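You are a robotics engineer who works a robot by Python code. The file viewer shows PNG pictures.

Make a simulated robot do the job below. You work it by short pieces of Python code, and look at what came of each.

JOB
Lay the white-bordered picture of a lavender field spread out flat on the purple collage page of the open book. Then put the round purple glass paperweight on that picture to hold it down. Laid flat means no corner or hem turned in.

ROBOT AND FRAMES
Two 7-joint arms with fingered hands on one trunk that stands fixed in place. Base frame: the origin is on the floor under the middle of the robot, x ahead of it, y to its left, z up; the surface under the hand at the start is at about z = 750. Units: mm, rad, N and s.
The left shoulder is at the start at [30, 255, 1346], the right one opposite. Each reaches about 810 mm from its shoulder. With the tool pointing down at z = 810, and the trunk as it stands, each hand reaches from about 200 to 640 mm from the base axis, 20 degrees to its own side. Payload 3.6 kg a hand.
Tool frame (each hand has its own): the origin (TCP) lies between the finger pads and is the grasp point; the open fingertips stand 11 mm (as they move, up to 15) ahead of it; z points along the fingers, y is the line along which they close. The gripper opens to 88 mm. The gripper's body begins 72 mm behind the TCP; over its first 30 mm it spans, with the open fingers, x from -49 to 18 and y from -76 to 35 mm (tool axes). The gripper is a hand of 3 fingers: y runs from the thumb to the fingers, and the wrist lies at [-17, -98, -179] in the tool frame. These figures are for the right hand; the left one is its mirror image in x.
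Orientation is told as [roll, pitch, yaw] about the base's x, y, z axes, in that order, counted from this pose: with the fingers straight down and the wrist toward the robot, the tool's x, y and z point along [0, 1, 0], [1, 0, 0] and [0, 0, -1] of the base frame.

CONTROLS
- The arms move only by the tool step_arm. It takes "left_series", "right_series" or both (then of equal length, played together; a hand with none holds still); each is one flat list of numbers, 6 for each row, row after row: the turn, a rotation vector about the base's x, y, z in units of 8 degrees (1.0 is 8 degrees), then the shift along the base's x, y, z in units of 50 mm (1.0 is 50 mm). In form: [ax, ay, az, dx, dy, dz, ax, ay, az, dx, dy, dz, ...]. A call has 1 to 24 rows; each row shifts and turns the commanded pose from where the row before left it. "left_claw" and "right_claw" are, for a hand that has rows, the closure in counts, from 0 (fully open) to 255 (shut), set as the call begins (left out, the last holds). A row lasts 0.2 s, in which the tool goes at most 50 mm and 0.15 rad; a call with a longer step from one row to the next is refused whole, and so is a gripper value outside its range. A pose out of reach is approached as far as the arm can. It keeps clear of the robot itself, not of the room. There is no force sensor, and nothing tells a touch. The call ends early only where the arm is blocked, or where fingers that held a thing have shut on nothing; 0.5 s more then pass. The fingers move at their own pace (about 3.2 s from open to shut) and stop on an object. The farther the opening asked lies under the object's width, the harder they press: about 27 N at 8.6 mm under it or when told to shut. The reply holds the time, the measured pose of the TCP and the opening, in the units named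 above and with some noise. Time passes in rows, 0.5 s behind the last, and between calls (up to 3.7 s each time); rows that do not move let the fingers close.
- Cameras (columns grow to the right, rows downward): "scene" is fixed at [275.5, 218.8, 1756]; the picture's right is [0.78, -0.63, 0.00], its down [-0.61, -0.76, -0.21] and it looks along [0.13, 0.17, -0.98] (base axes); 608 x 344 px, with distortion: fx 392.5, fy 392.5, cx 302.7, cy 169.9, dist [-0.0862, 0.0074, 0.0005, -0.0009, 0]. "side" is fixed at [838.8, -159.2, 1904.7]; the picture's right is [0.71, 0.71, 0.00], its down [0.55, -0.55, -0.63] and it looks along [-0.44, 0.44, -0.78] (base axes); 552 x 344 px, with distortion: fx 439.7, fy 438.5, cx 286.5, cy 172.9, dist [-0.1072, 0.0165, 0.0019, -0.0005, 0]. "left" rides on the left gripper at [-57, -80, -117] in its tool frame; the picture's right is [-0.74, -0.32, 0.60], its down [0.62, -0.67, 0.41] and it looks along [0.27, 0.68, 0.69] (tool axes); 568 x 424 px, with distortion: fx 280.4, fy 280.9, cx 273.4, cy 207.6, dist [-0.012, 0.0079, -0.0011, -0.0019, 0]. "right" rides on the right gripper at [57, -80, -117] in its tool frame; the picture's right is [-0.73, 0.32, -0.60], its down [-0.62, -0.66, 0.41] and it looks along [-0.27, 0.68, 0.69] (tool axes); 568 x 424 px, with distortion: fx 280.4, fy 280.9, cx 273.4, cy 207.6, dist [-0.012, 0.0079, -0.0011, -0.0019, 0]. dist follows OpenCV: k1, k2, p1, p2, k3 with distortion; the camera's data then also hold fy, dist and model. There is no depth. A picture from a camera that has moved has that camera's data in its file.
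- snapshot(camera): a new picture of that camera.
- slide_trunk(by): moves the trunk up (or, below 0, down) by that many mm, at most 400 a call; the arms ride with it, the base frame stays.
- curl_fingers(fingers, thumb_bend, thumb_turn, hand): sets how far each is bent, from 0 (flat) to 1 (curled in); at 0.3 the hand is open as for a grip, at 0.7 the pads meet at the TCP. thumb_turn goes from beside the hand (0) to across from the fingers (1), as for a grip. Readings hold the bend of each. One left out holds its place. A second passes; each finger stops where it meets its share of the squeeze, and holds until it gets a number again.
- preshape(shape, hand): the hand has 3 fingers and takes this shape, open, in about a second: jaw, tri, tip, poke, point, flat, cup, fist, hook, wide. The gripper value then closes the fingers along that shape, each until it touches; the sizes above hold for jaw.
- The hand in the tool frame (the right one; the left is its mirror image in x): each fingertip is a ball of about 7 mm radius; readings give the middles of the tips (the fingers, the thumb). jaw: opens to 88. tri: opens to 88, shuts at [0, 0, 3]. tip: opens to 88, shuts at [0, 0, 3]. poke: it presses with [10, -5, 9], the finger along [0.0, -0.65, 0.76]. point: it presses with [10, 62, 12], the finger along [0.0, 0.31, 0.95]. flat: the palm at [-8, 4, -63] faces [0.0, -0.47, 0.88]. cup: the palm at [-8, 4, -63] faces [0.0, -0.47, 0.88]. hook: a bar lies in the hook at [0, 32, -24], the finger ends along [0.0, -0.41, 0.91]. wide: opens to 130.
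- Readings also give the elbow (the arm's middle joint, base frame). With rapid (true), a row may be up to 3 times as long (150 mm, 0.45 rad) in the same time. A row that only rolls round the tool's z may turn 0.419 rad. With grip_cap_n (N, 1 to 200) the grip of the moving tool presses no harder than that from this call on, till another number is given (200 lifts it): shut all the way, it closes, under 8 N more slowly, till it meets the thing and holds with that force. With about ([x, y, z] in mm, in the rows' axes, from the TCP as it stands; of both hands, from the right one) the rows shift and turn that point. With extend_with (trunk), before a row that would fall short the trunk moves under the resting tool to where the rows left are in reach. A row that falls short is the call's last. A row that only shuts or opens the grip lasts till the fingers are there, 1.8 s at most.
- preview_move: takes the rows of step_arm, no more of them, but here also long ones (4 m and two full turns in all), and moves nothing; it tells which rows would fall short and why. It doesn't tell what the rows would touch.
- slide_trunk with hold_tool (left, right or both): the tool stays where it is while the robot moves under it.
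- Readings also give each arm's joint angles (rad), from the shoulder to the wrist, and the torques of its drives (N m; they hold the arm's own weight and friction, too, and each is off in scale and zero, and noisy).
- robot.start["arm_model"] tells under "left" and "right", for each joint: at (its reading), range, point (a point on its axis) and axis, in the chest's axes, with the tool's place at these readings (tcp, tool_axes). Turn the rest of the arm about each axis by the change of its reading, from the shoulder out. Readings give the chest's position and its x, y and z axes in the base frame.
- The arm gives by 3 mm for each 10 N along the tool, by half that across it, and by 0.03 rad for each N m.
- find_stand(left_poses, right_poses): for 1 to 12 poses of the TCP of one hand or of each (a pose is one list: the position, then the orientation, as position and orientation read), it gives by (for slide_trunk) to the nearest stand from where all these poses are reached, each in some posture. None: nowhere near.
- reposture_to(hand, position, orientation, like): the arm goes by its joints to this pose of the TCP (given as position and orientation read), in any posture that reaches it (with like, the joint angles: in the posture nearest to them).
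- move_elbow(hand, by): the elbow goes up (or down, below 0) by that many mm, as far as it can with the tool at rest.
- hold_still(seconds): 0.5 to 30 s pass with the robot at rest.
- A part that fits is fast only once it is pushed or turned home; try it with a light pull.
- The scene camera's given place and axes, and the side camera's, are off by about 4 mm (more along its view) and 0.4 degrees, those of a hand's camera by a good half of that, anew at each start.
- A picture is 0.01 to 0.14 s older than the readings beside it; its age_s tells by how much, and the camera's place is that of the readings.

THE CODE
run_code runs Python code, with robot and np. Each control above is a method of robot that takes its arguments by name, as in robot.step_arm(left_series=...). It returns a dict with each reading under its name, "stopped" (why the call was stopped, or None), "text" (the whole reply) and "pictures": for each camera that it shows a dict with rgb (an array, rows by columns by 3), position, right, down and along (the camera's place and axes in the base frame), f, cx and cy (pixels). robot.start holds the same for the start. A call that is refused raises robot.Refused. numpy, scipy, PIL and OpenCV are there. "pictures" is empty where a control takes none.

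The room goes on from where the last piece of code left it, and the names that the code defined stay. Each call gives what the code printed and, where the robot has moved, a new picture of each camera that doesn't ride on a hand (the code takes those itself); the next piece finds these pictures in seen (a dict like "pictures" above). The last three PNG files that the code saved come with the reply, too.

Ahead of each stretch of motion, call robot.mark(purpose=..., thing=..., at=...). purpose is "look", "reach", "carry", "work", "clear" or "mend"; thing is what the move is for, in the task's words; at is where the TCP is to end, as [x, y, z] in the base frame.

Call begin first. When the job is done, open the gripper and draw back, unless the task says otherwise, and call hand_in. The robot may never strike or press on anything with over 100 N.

Request:
begin()

```text
The code runs in /workdir/runs/start0.
time_s: 0.0
left_position: [366.3, 425.8, 992.4]
left_orientation: [0.0, 0.001, 0.001]
left_gripper_width: 87.7
left_shape: jaw
left_bend: [0.3, 0.3, 0.97]
left_fingertips: [[-9.9, 51.3, 2.8], [9.8, 50.7, 2.9], [-0.4, -50.8, 1.3]]
left_joint angles: [-0.318, 0.757, 0.274, 2.11, 0.698, -1.161, 0.202]
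left_joint torques: [3.1, 6.98, 4.58, 3.87, -0.05, 0.42, 0.04]
left_elbow: [-16.4, 472.5, 1130.1]
right_position: [412.8, 19.2, 1001.4]
right_orientation: [-0.002, 0.002, 0.001]
right_gripper_width: 87.7
right_shape: jaw
right_bend: [0.3, 0.3, 0.97]
right_fingertips: [[10.4, 51.1, 3.6], [-10.4, 50.8, 2.7], [0.0, -51.1, 0.9]]
right_joint angles: [1.403, 0.141, -1.916, 1.817, -2.501, 1.436, -1.243]
right_joint torques: [14.2, -0.65, 5.66, 0.88, -0.52, 0.12, 0.11]
right_elbow: [333.4, -271.7, 1275.3]
trunk travel left (down, up): [-488.0, 269.0]
chest position: [12.9, 1.2, 1345.6]
chest axes: [[0.9996, 0.0004, -0.029], [-0.0004, 1.0, -0.0012], [0.029, 0.0012, 0.9996]]
at 0 s; pictures: scene, side
```

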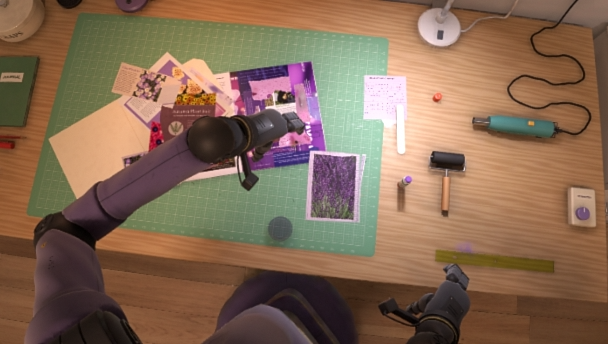

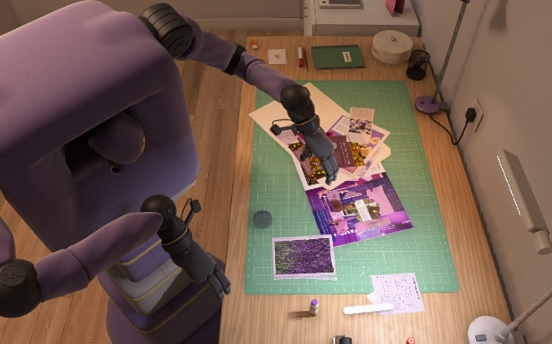

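```python
import cv2, numpy as np
from PIL import Image
print(robot.start.keys())
P=robot.start['pictures']
for k,v in P.items():
    print(k,{a:b for a,b in v.items() if a!='rgb'})
def up(p,name,box=None,s=3):
    im=p['rgb'] if isinstance(p,dict) else p
    if box: im=im[box[1]:box[3],box[0]:box[2]]
    im=cv2.resize(np.ascontiguousarray(im),None,fx=s,fy=s,interpolation=cv2.INTER_CUBIC)
    Image.fromarray(im).save(name)
up(P['scene'],'a.png',None,3)
up(P['side'],'b.png',None,3)
print(robot.start['arm_model'])
```

```text
dict_keys(['stopped', 'text', 'time_s', 'left_position', 'left_orientation', 'left_gripper_width', 'left_shape', 'left_bend', 'left_fingertips', 'left_joint angles', 'left_joint torques', 'left_elbow', 'right_position', 'right_orientation', 'right_gripper_width', 'right_shape', 'right_bend', 'right_fingertips', 'right_joint angles', 'right_joint torques', 'right_elbow', 'trunk travel left (down, up)', 'chest position', 'chest axes', 'pictures', 'arm_model'])
scene {'position': array([ 275.5,  218.8, 1756. ]), 'right': array([ 0.7795, -0.6264,  0.    ]), 'down': array([-0.612 , -0.7616, -0.2131]), 'along': array([ 0.1335,  0.1661, -0.977 ]), 'f': 392.5, 'cx': 302.7, 'cy': 169.9, 'fy': 392.5, 'dist': array([-0.0862,  0.0074,  0.0005, -0.0009,  0.    ]), 'model': 'radial', 'age_s': 0.062}
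right {'position': array([ 332. ,   77.8, 1119.5]), 'right': array([ 0.3216, -0.7332,  0.5991]), 'down': array([-0.6639, -0.6258, -0.4094]), 'along': array([ 0.6751, -0.2661, -0.688 ]), 'f': 280.4, 'cx': 273.4, 'cy': 207.6, 'fy': 280.9, 'dist': array([-0.012 ,  0.0079, -0.0011, -0.0019,  0.    ]), 'model': 'radial', 'age_s': 0.04}
left {'position': array([ 286.7,  368.9, 1110.1]), 'right': array([-0.3183, -0.7345, -0.5993]), 'down': array([-0.6653,  0.6234, -0.4106]), 'along': array([ 0.6753,  0.2681, -0.6872]), 'f': 280.4, 'cx': 273.4, 'cy': 207.6, 'fy': 280.9, 'dist': array([-0.012 ,  0.0079, -0.0011, -0.0019,  0.    ]), 'model': 'radial', 'age_s': 0.042}
side {'position': array([ 838.8, -159.2, 1904.7]), 'right': array([0.7084, 0.7058, 0.    ]), 'down': array([ 0.5493, -0.5514, -0.6279]), 'along': array([-0.4432,  0.4448, -0.7783]), 'f': 439.7, 'cx': 286.5, 'cy': 172.9, 'fy': 438.5, 'dist': array([-0.1072,  0.0165,  0.0019, -0.0005,  0.    ]), 'model': 'radial', 'age_s': 0.093}
{'left': {'at': [-0.31713, 0.75817, 0.27454, 2.10993, 0.69761, -1.16047, 0.20228], 'range': [[-1.15192, 2.96706], [-0.40143, 2.56563], [-2.56563, 2.56563], [0.03491, 2.51327], [-2.86234, 2.86234], [-2.00713, 2.00713], [-3.00197, 3.00197]], 'point': [[17.2, 185.0, 1.0], [17.2, 253.0, 1.1], [-3.9, 317.5, -63.5], [-24.7, 473.6, -217.6], [71.9, 476.8, -213.6], [258.0, 440.7, -164.6], [292.4, 440.8, -207.5]], 'axis': [[0.0, -1.0, -0.0012], [0.9508, 0.0004, -0.3098], [0.225, -0.6883, 0.6896], [0.0528, -0.6981, -0.714], [-0.9505, 0.1842, -0.2504], [-0.1563, -0.9795, -0.1272], [-0.6255, -0.0014, 0.7802]], 'slides': [False, False, False, False, False, False, False], 'tcp': [361.2, 424.2, -340.5], 'tool_axes': [[-0.0005, 1.0, 0.0015], [0.9995, 0.0004, 0.03], [0.03, 0.0015, -0.9995]]}, 'right': {'at': [1.40272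, 0.14102, -1.91567, 1.81724, -2.50175, 1.43623, -1.24215], 'range': [[-1.15192, 2.96706], [-0.40143, 2.56563], [-2.56563, 2.56563], [0.03491, 2.51327], [-2.86234, 2.86234], [-2.00713, 2.00713], [-3.00197, 3.00197]], 'point': [[17.2, -188.1, 0.6], [17.2, -256.2, 0.5], [108.6, -269.3, -14.9], [324.0, -272.8, -61.0], [336.9, -183.6, -96.1], [304.3, 0.1, -155.5], [338.7, 0.2, -198.5]], 'axis': [[0.0, -1.0, -0.0012], [-0.1653, 0.0011, -0.9862], [0.9765, -0.1403, -0.1638], [0.2024, 0.3337, 0.9207], [-0.166, 0.9382, -0.3036], [-0.7386, -0.3223, -0.5921], [0.6252, 0.0011, -0.7805]], 'slides': [False, False, False, False, False, False, False], 'tcp': [407.4, 17.1, -331.5], 'tool_axes': [[-0.0004, 1.0, 0.0011], [0.9996, 0.0003, 0.0296], [0.0296, 0.0012, -0.9996]]}}
at 0 s; pictures: a.png, b.png
```

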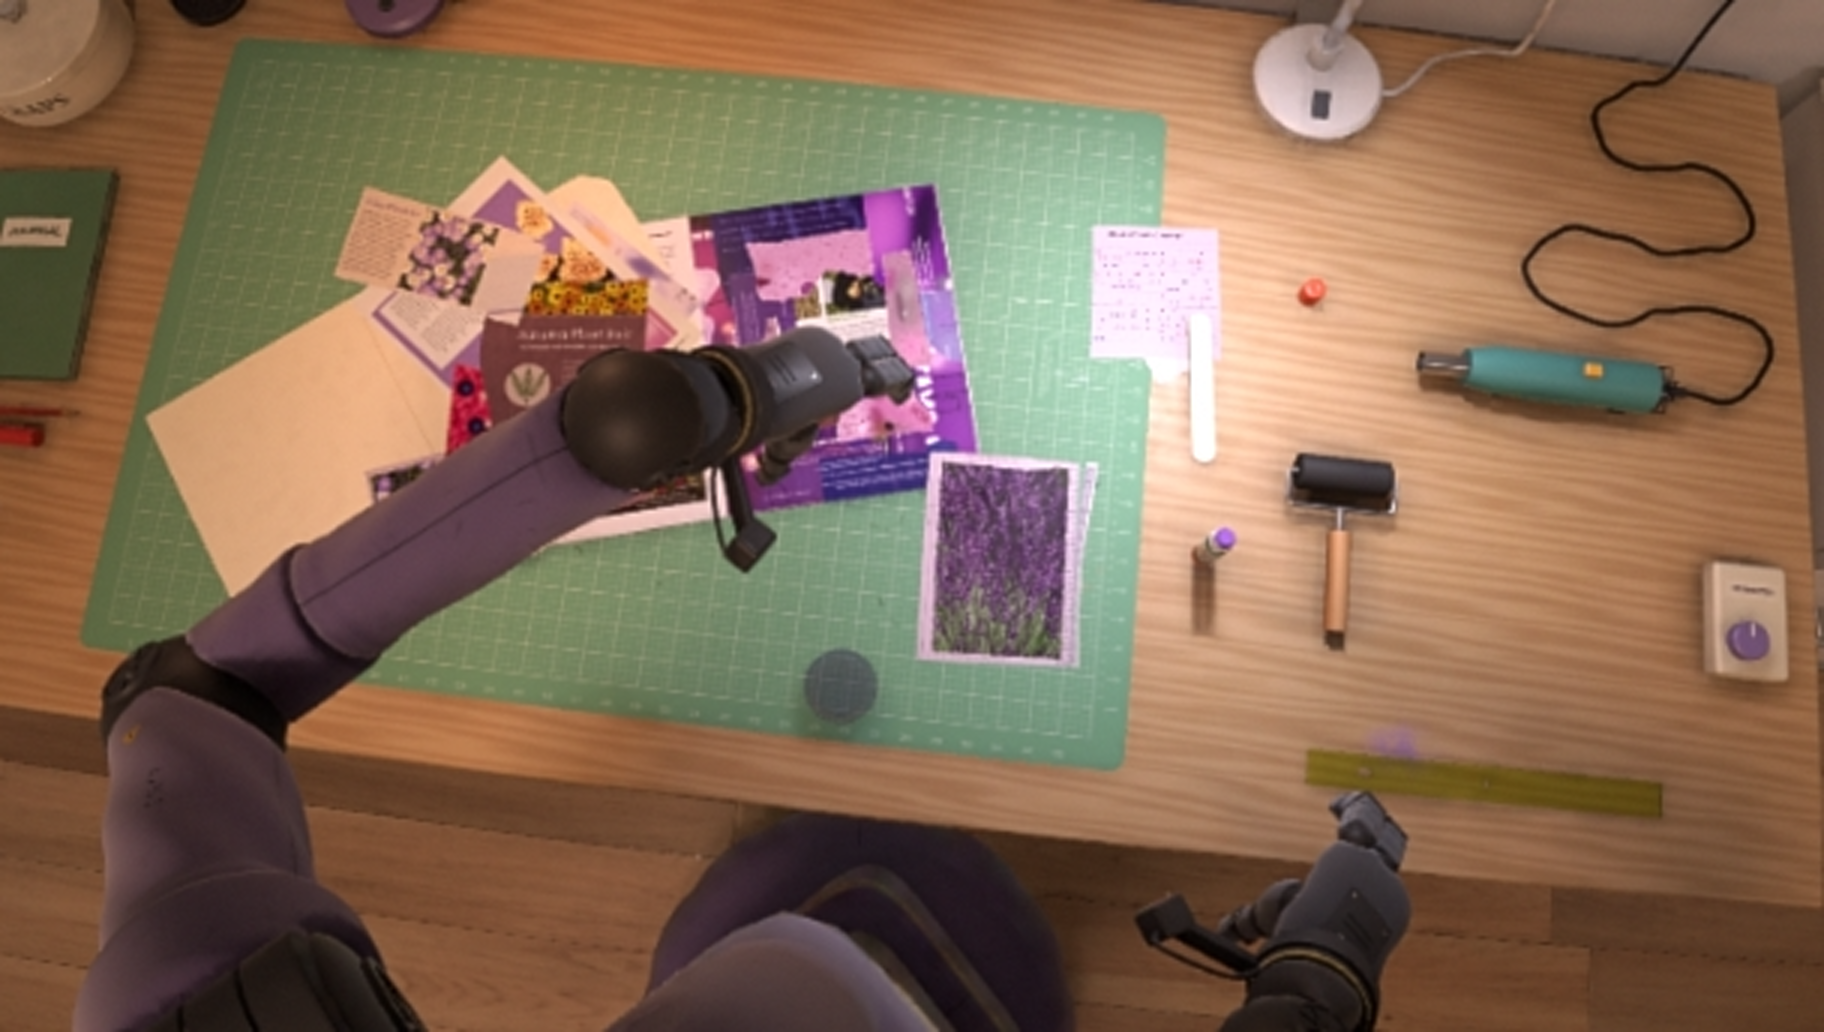

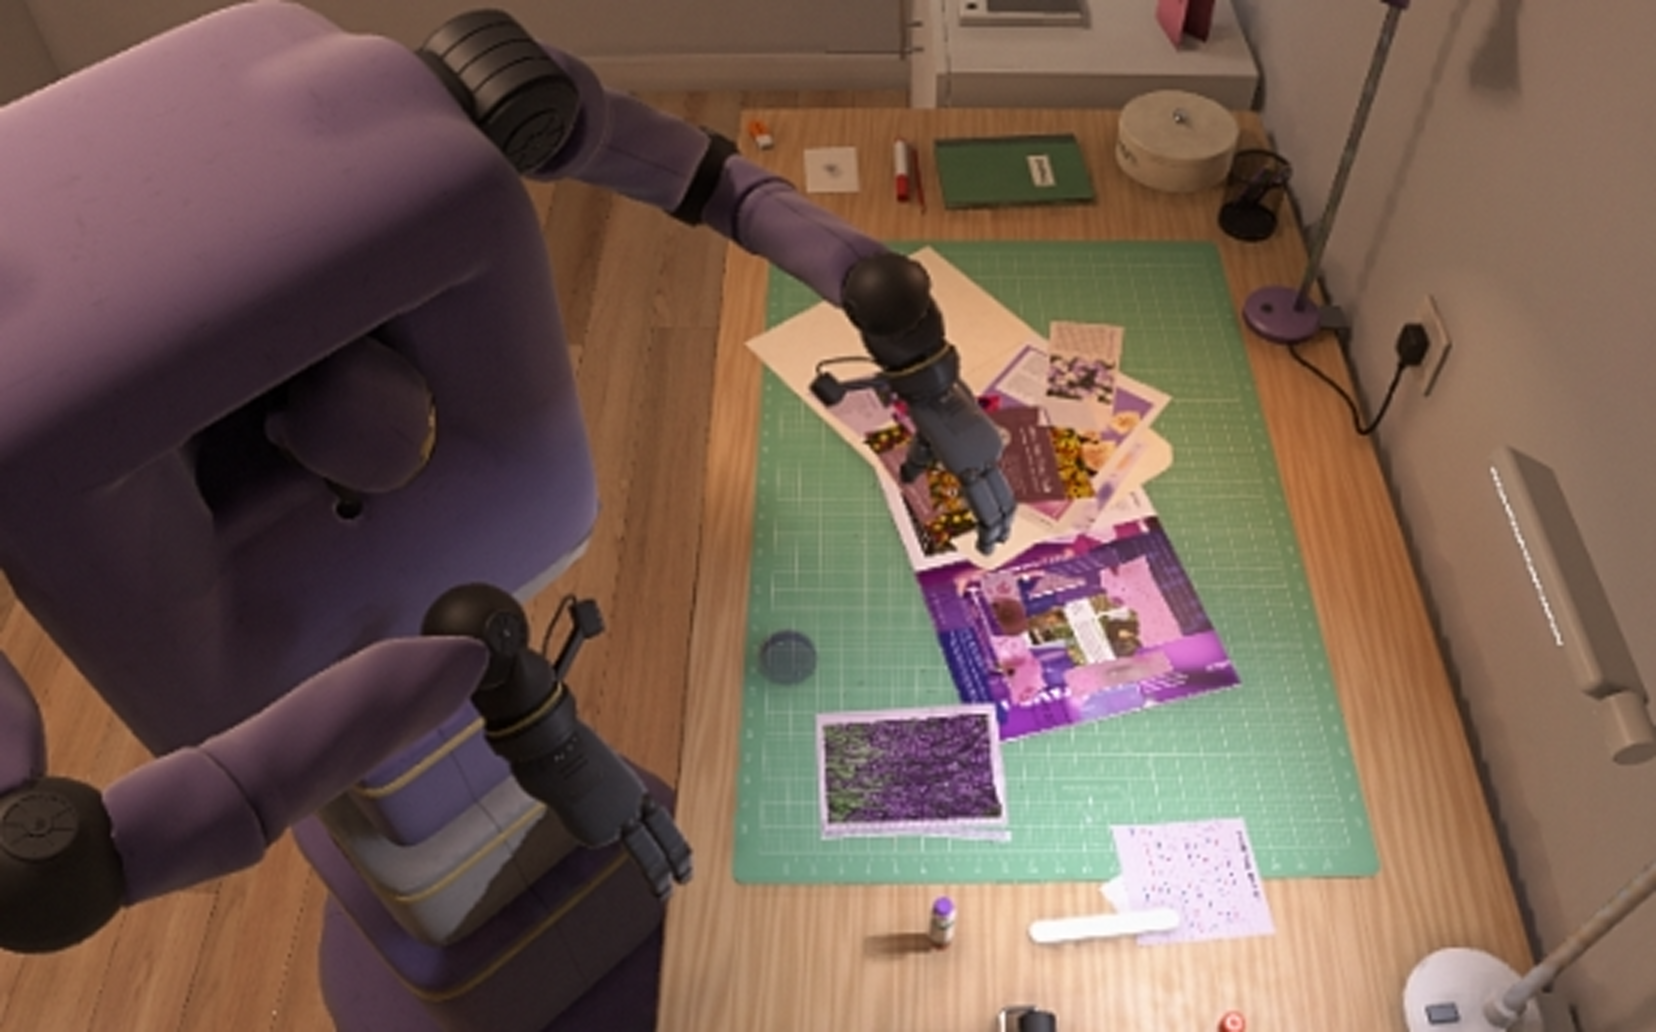

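```python
up(P['left'],'a.png',None,3)
up(P['right'],'b.png',None,3)
A=cv2.resize(P['scene']['rgb'][135:250,255:385],None,fx=7,fy=7,interpolation=cv2.INTER_CUBIC)
B=cv2.resize(P['side']['rgb'][190:305,235:365],None,fx=7,fy=7,interpolation=cv2.INTER_CUBIC)
Image.fromarray(np.hstack([A,B])).save('c.png')
```

```text
at 0 s; pictures: a.png, b.png, c.png
```

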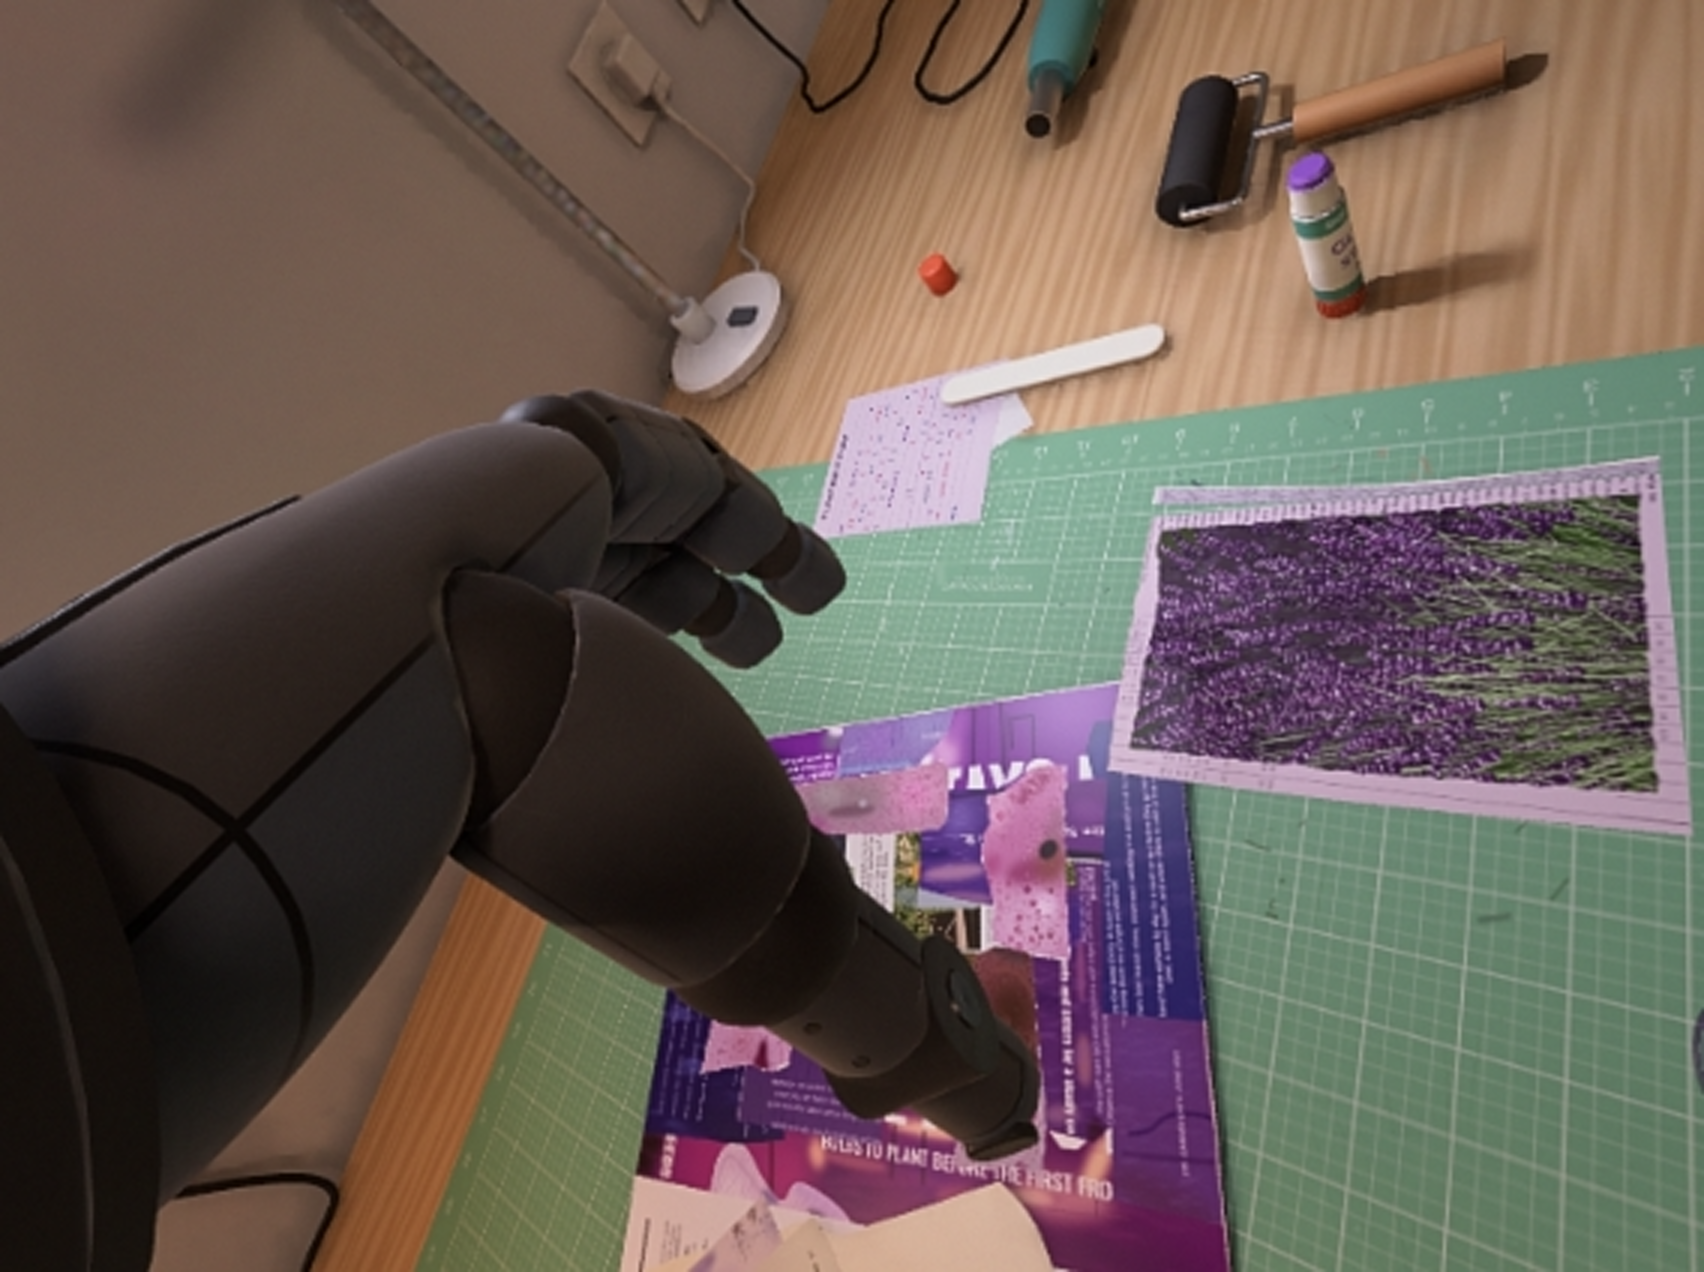

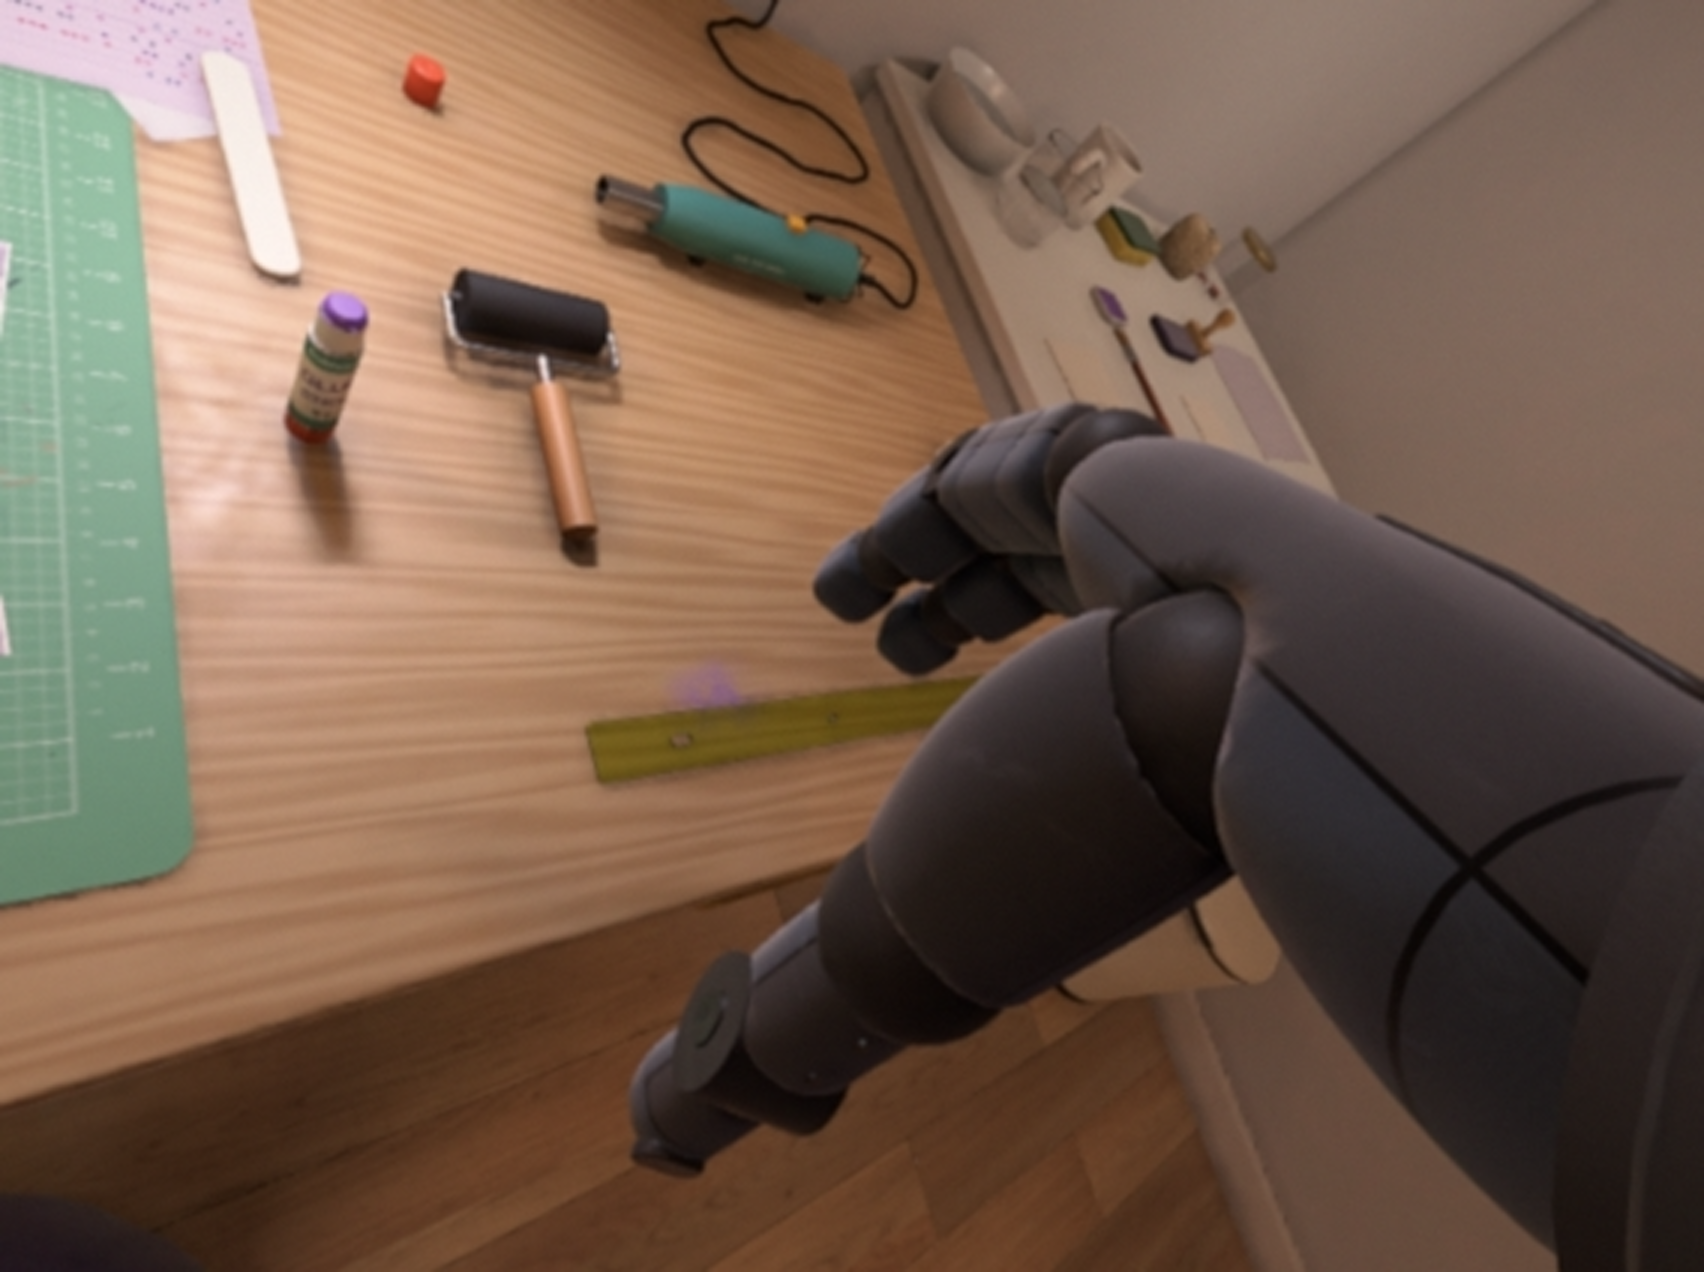

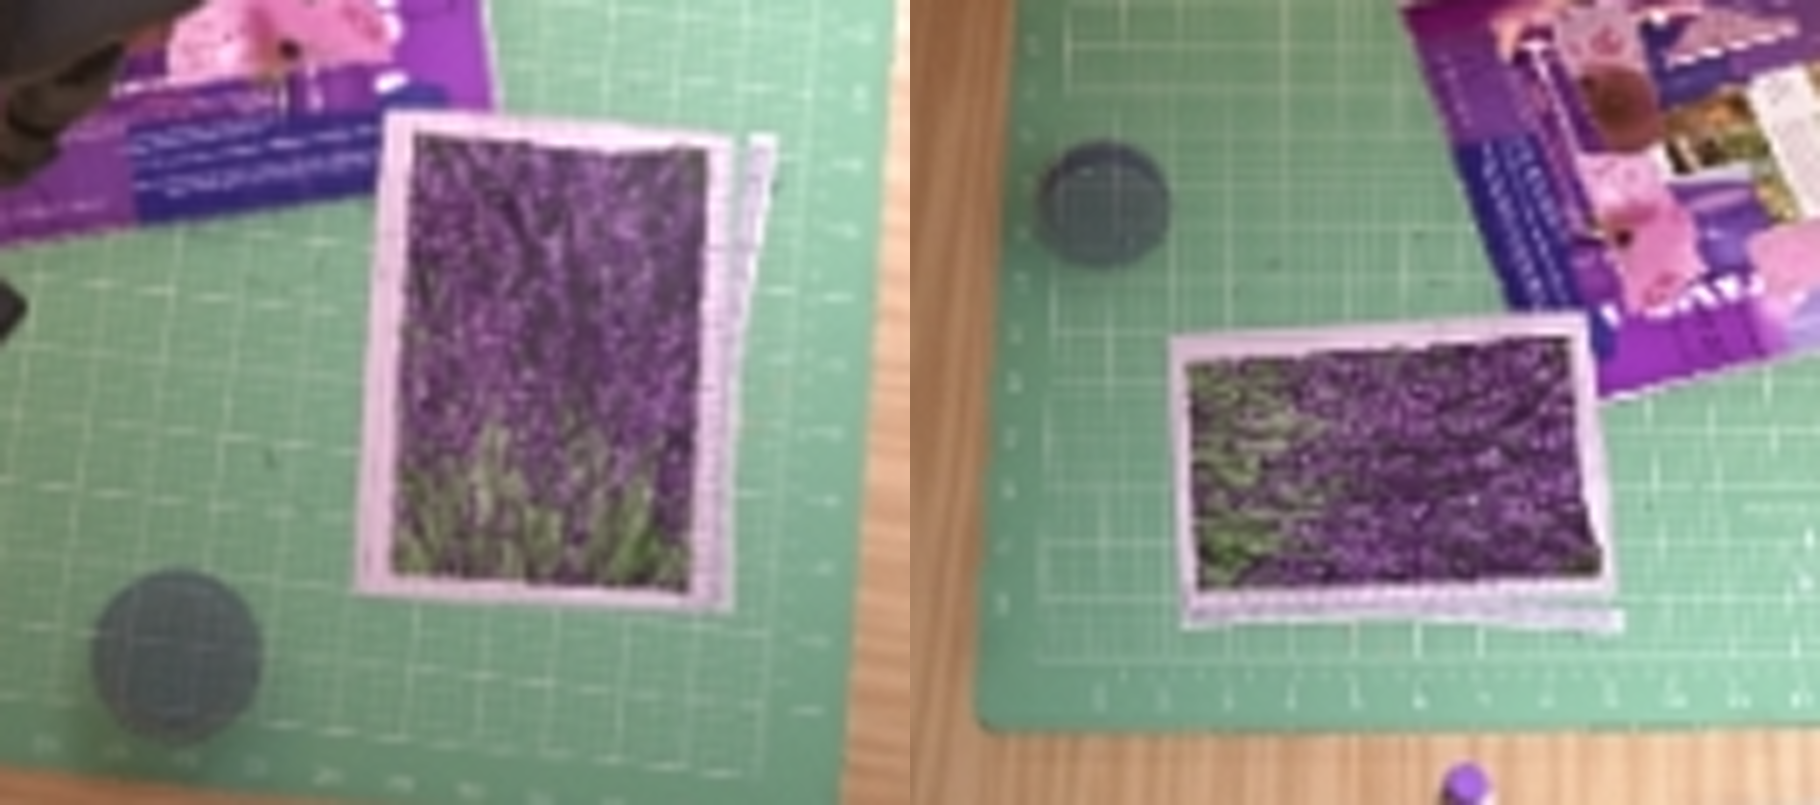

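```python
def K(p): return np.array([[p['f'],0,p['cx']],[0,p.get('fy',p['f']),p['cy']],[0,0,1.]])
def Rm(p): return np.array([p['right'],p['down'],p['along']],float)
def ray(p,uv):
    n=cv2.undistortPoints(np.array([[uv]],float),K(p),np.array(p['dist'],float))[0,0]
    d=Rm(p).T@np.array([n[0],n[1],1.]); return np.array(p['position'],float),d/np.linalg.norm(d)
def onz(p,uv,z):
    o,d=ray(p,uv); return o+d*(z-o[2])/d[2]
def proj(p,X):
    X=np.atleast_2d(np.array(X,float)); c=(X-p['position'])@Rm(p).T
    x=c[:,0]/c[:,2];y=c[:,1]/c[:,2];k1,k2,p1,p2,k3=p['dist'];r2=x*x+y*y
    f=1+k1*r2+k2*r2**2+k3*r2**3
    xd=x*f+2*p1*x*y+p2*(r2+2*x*x);yd=y*f+p1*(r2+2*y*y)+2*p2*x*y
    uv=np.c_[p['f']*xd+p['cx'],p['fy']*yd+p['cy']]
    uv[c[:,2]<=0]=-1e4
    return uv
def tri(obs):
    A=np.zeros((3,3));b=np.zeros(3);rs=[ray(p,uv) for p,uv in obs]
    for o,d in rs:
        M=np.eye(3)-np.outer(d,d);A+=M;b+=M@o
    X=np.linalg.solve(A,b)
    return X,[float(np.linalg.norm(np.cross(X-o,d)).round(1)) for o,d in rs]
def ortho(p,z,x0,x1,y0,y1,s=3,grid=50):
    # image: up = +x, left = +y
    xs=x1-np.arange(int((x1-x0)*s))/s; ys=y1-np.arange(int((y1-y0)*s))/s
    X,Y=np.meshgrid(xs,ys,indexing='ij')
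    uv=proj(p,np.c_[X.ravel(),Y.ravel(),np.full(X.size,z)]).reshape(X.shape+(2,)).astype(np.float32)
    im=cv2.remap(p['rgb'],uv[...,0],uv[...,1],cv2.INTER_CUBIC)
    if grid:
        for x in range(int(np.ceil(x0/grid))*grid,int(x1),grid):
            r=int((x1-x)*s); cv2.putText(im,str(x),(2,r-2),0,0.5,(255,255,0),1)
            for y in range(int(np.ceil(y0/grid))*grid,int(y1),grid):
                c=int((y1-y)*s); cv2.drawMarker(im,(c,r),(255,255,0),0,9,1)
        for y in range(int(np.ceil(y0/grid))*grid,int(y1),grid):
            c=int((y1-y)*s); cv2.putText(im,str(y),(c-12,14),0,0.5,(255,255,0),1)
    return im
ims=[ortho(P[k],752,200,700,100,650,s=2.0) for k in ['scene','side','left']]
for n,i in zip('abc',ims): Image.fromarray(i).save(n+'.png')
sc=lambda u,v:((u+.5)/7-.5+255,(v+.5)/7-.5+135)
sd=lambda u,v:((u-910+.5)/7-.5+235,(v+.5)/7-.5+190)
l3=lambda u,v:((u+.5)/3-.5,(v+.5)/3-.5)
pts={'TL':[sc(385,112),sd(1586,312),l3(1108,769)],'BL':[sc(354,593),sd(1170,338),l3(1692,835)],'BR':[sc(732,612),sd(1184,630),l3(1659,457)],'strip':[sc(780,135),sd(1624,632),l3(1155,487)],'TR':[sc(735,136),sd(1617,592),l3(1154,518)]}
for k,v in pts.items():
    print(k,tri(list(zip([P['scene'],P['side'],P['left']],v))),[onz(P[c],u,752).round(1)[:2] for c,u in zip(['scene','side','left'],v)])
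print(tri([(P['scene'],sc(177,655)),(P['side'],sd(1103,204))]))
```

```text
TL (array([452.82104908, 415.97213149, 765.50384199]), [4.3, 2.6, 4.9]) [array([459.7, 418.9]), array([447.3, 425.6]), array([454.4, 415.2])]
BL (array([332.89963302, 284.99331402, 761.40814834]), [3.4, 0.8, 3.5]) [array([336.8, 285.1]), array([328.8, 289.5]), array([330.5, 282.6])]
BR (array([433.86618021, 194.95162375, 757.42014427]), [5.2, 2.1, 4.6]) [array([439.8, 193.1]), array([431.1, 198.8]), array([431.1, 192.9])]
strip (array([561.97453418, 318.19672075, 758.57201145]), [6.5, 3.1, 5.4]) [array([570.7, 318.4]), array([558.1, 323.4]), array([560.4, 316.4])]
TR (array([548.23942688, 328.88680802, 758.58492152]), [6.8, 3.4, 5.9]) [array([557.1, 328.8]), array([544.3, 334.8]), array([546. , 327.1])]
(array([272.46784075, 304.98532253, 779.81800332]), [0.4, 0.4])
at 0 s; pictures: a.png, b.png, c.png
```

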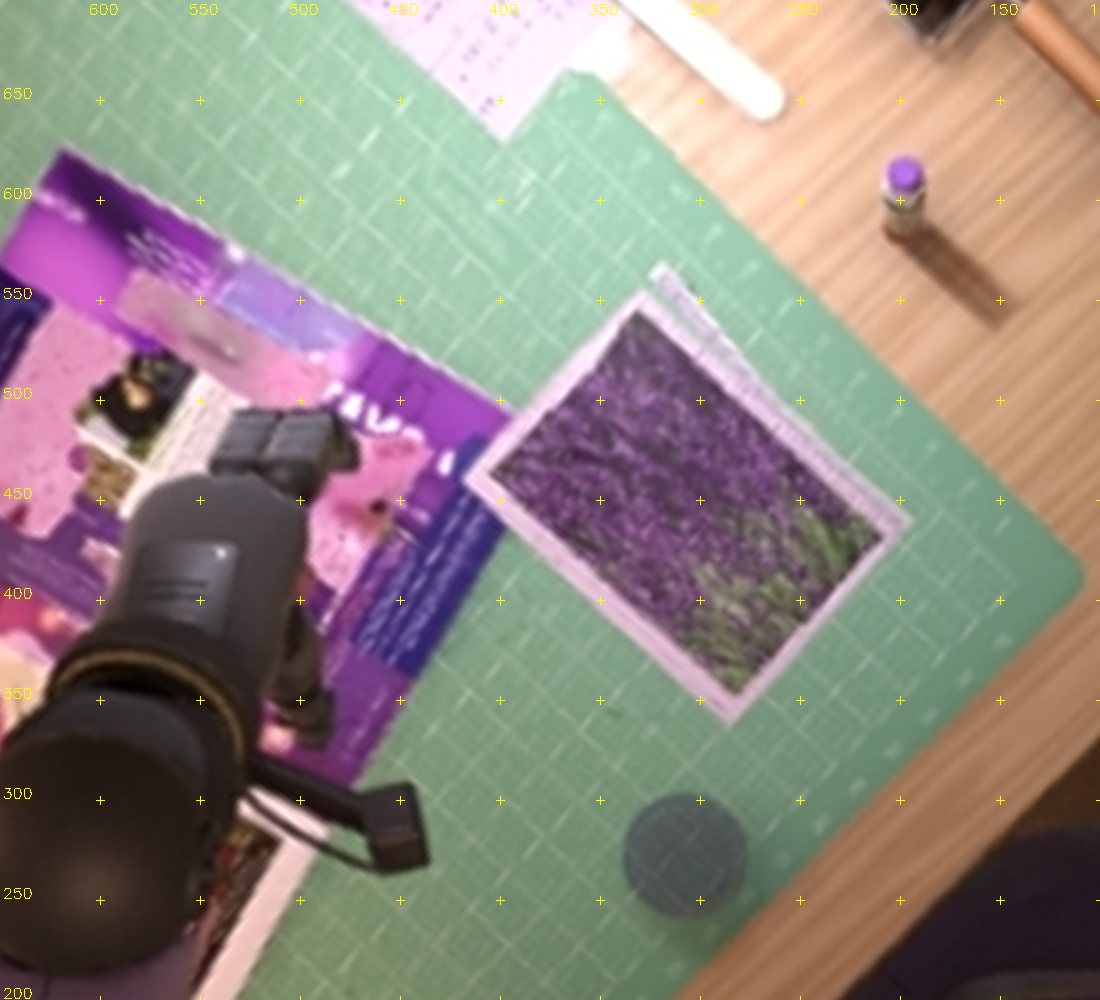

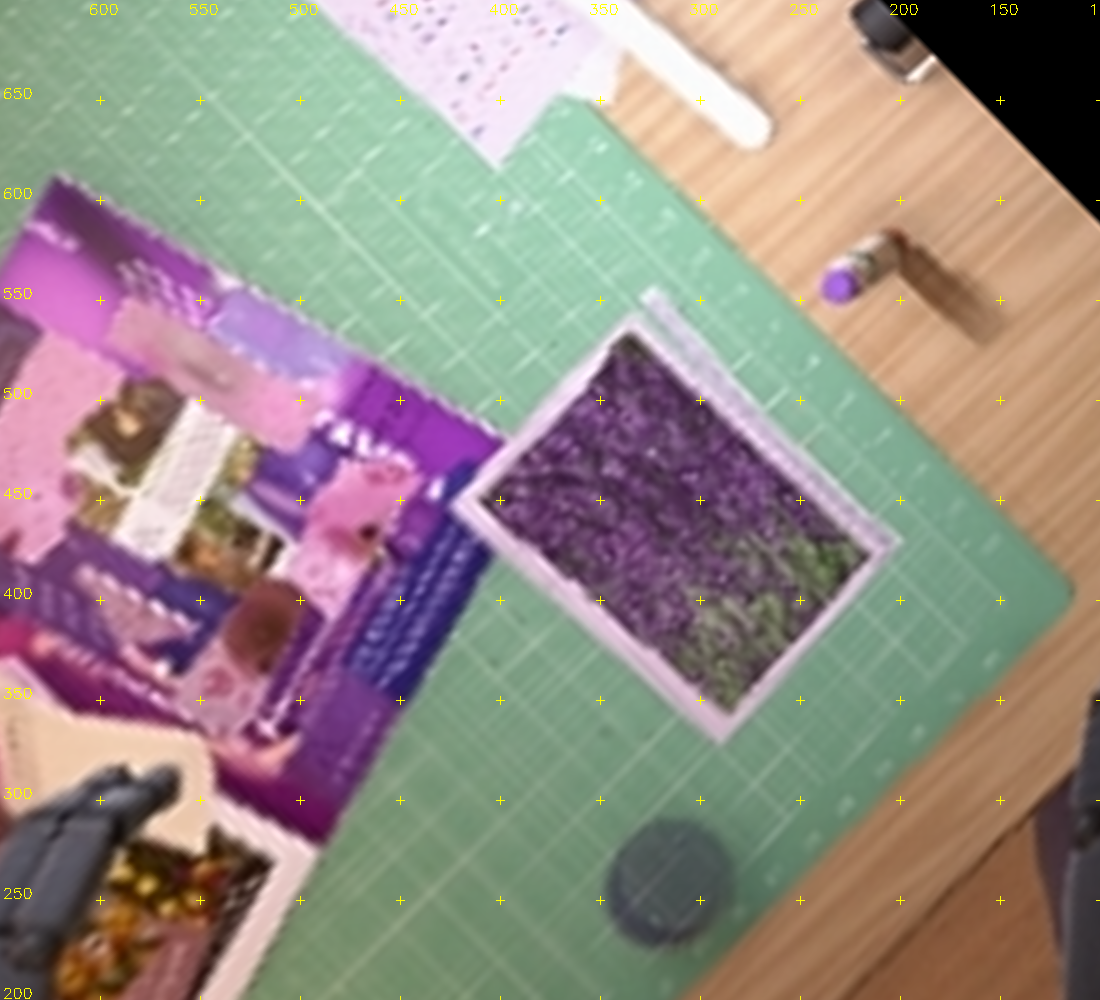

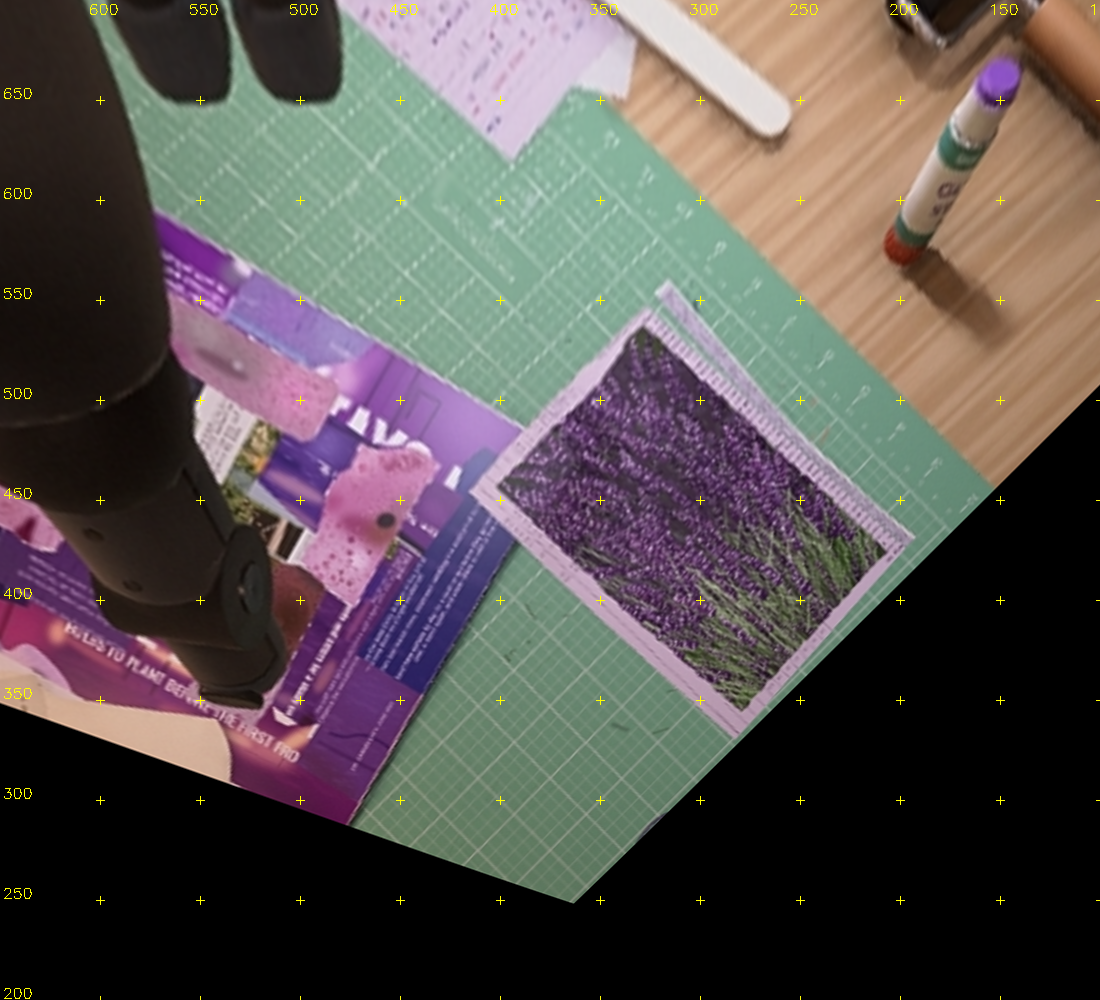

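```python
def snap(cam,n=6):
    ps=[robot.snapshot(camera=cam)['pictures'][cam] for _ in range(n)]
    p=dict(ps[-1]); p['rgb']=np.mean([q['rgb'].astype(float) for q in ps],0).round().astype(np.uint8)
    for k in ['position','right','down','along']: p[k]=np.mean([q[k] for q in ps],0)
    return p
S0={c:snap(c,8) for c in ['scene','side','left','right']}
up(S0['left'],'a.png',(350,130,568,300),8)
up(S0['left'],'b.png',(360,145,460,285),9)
up(S0['scene'],'c.png',(295,135,380,235),12)
```

```text
at 0 s; pictures: a.png, b.png, c.png
```

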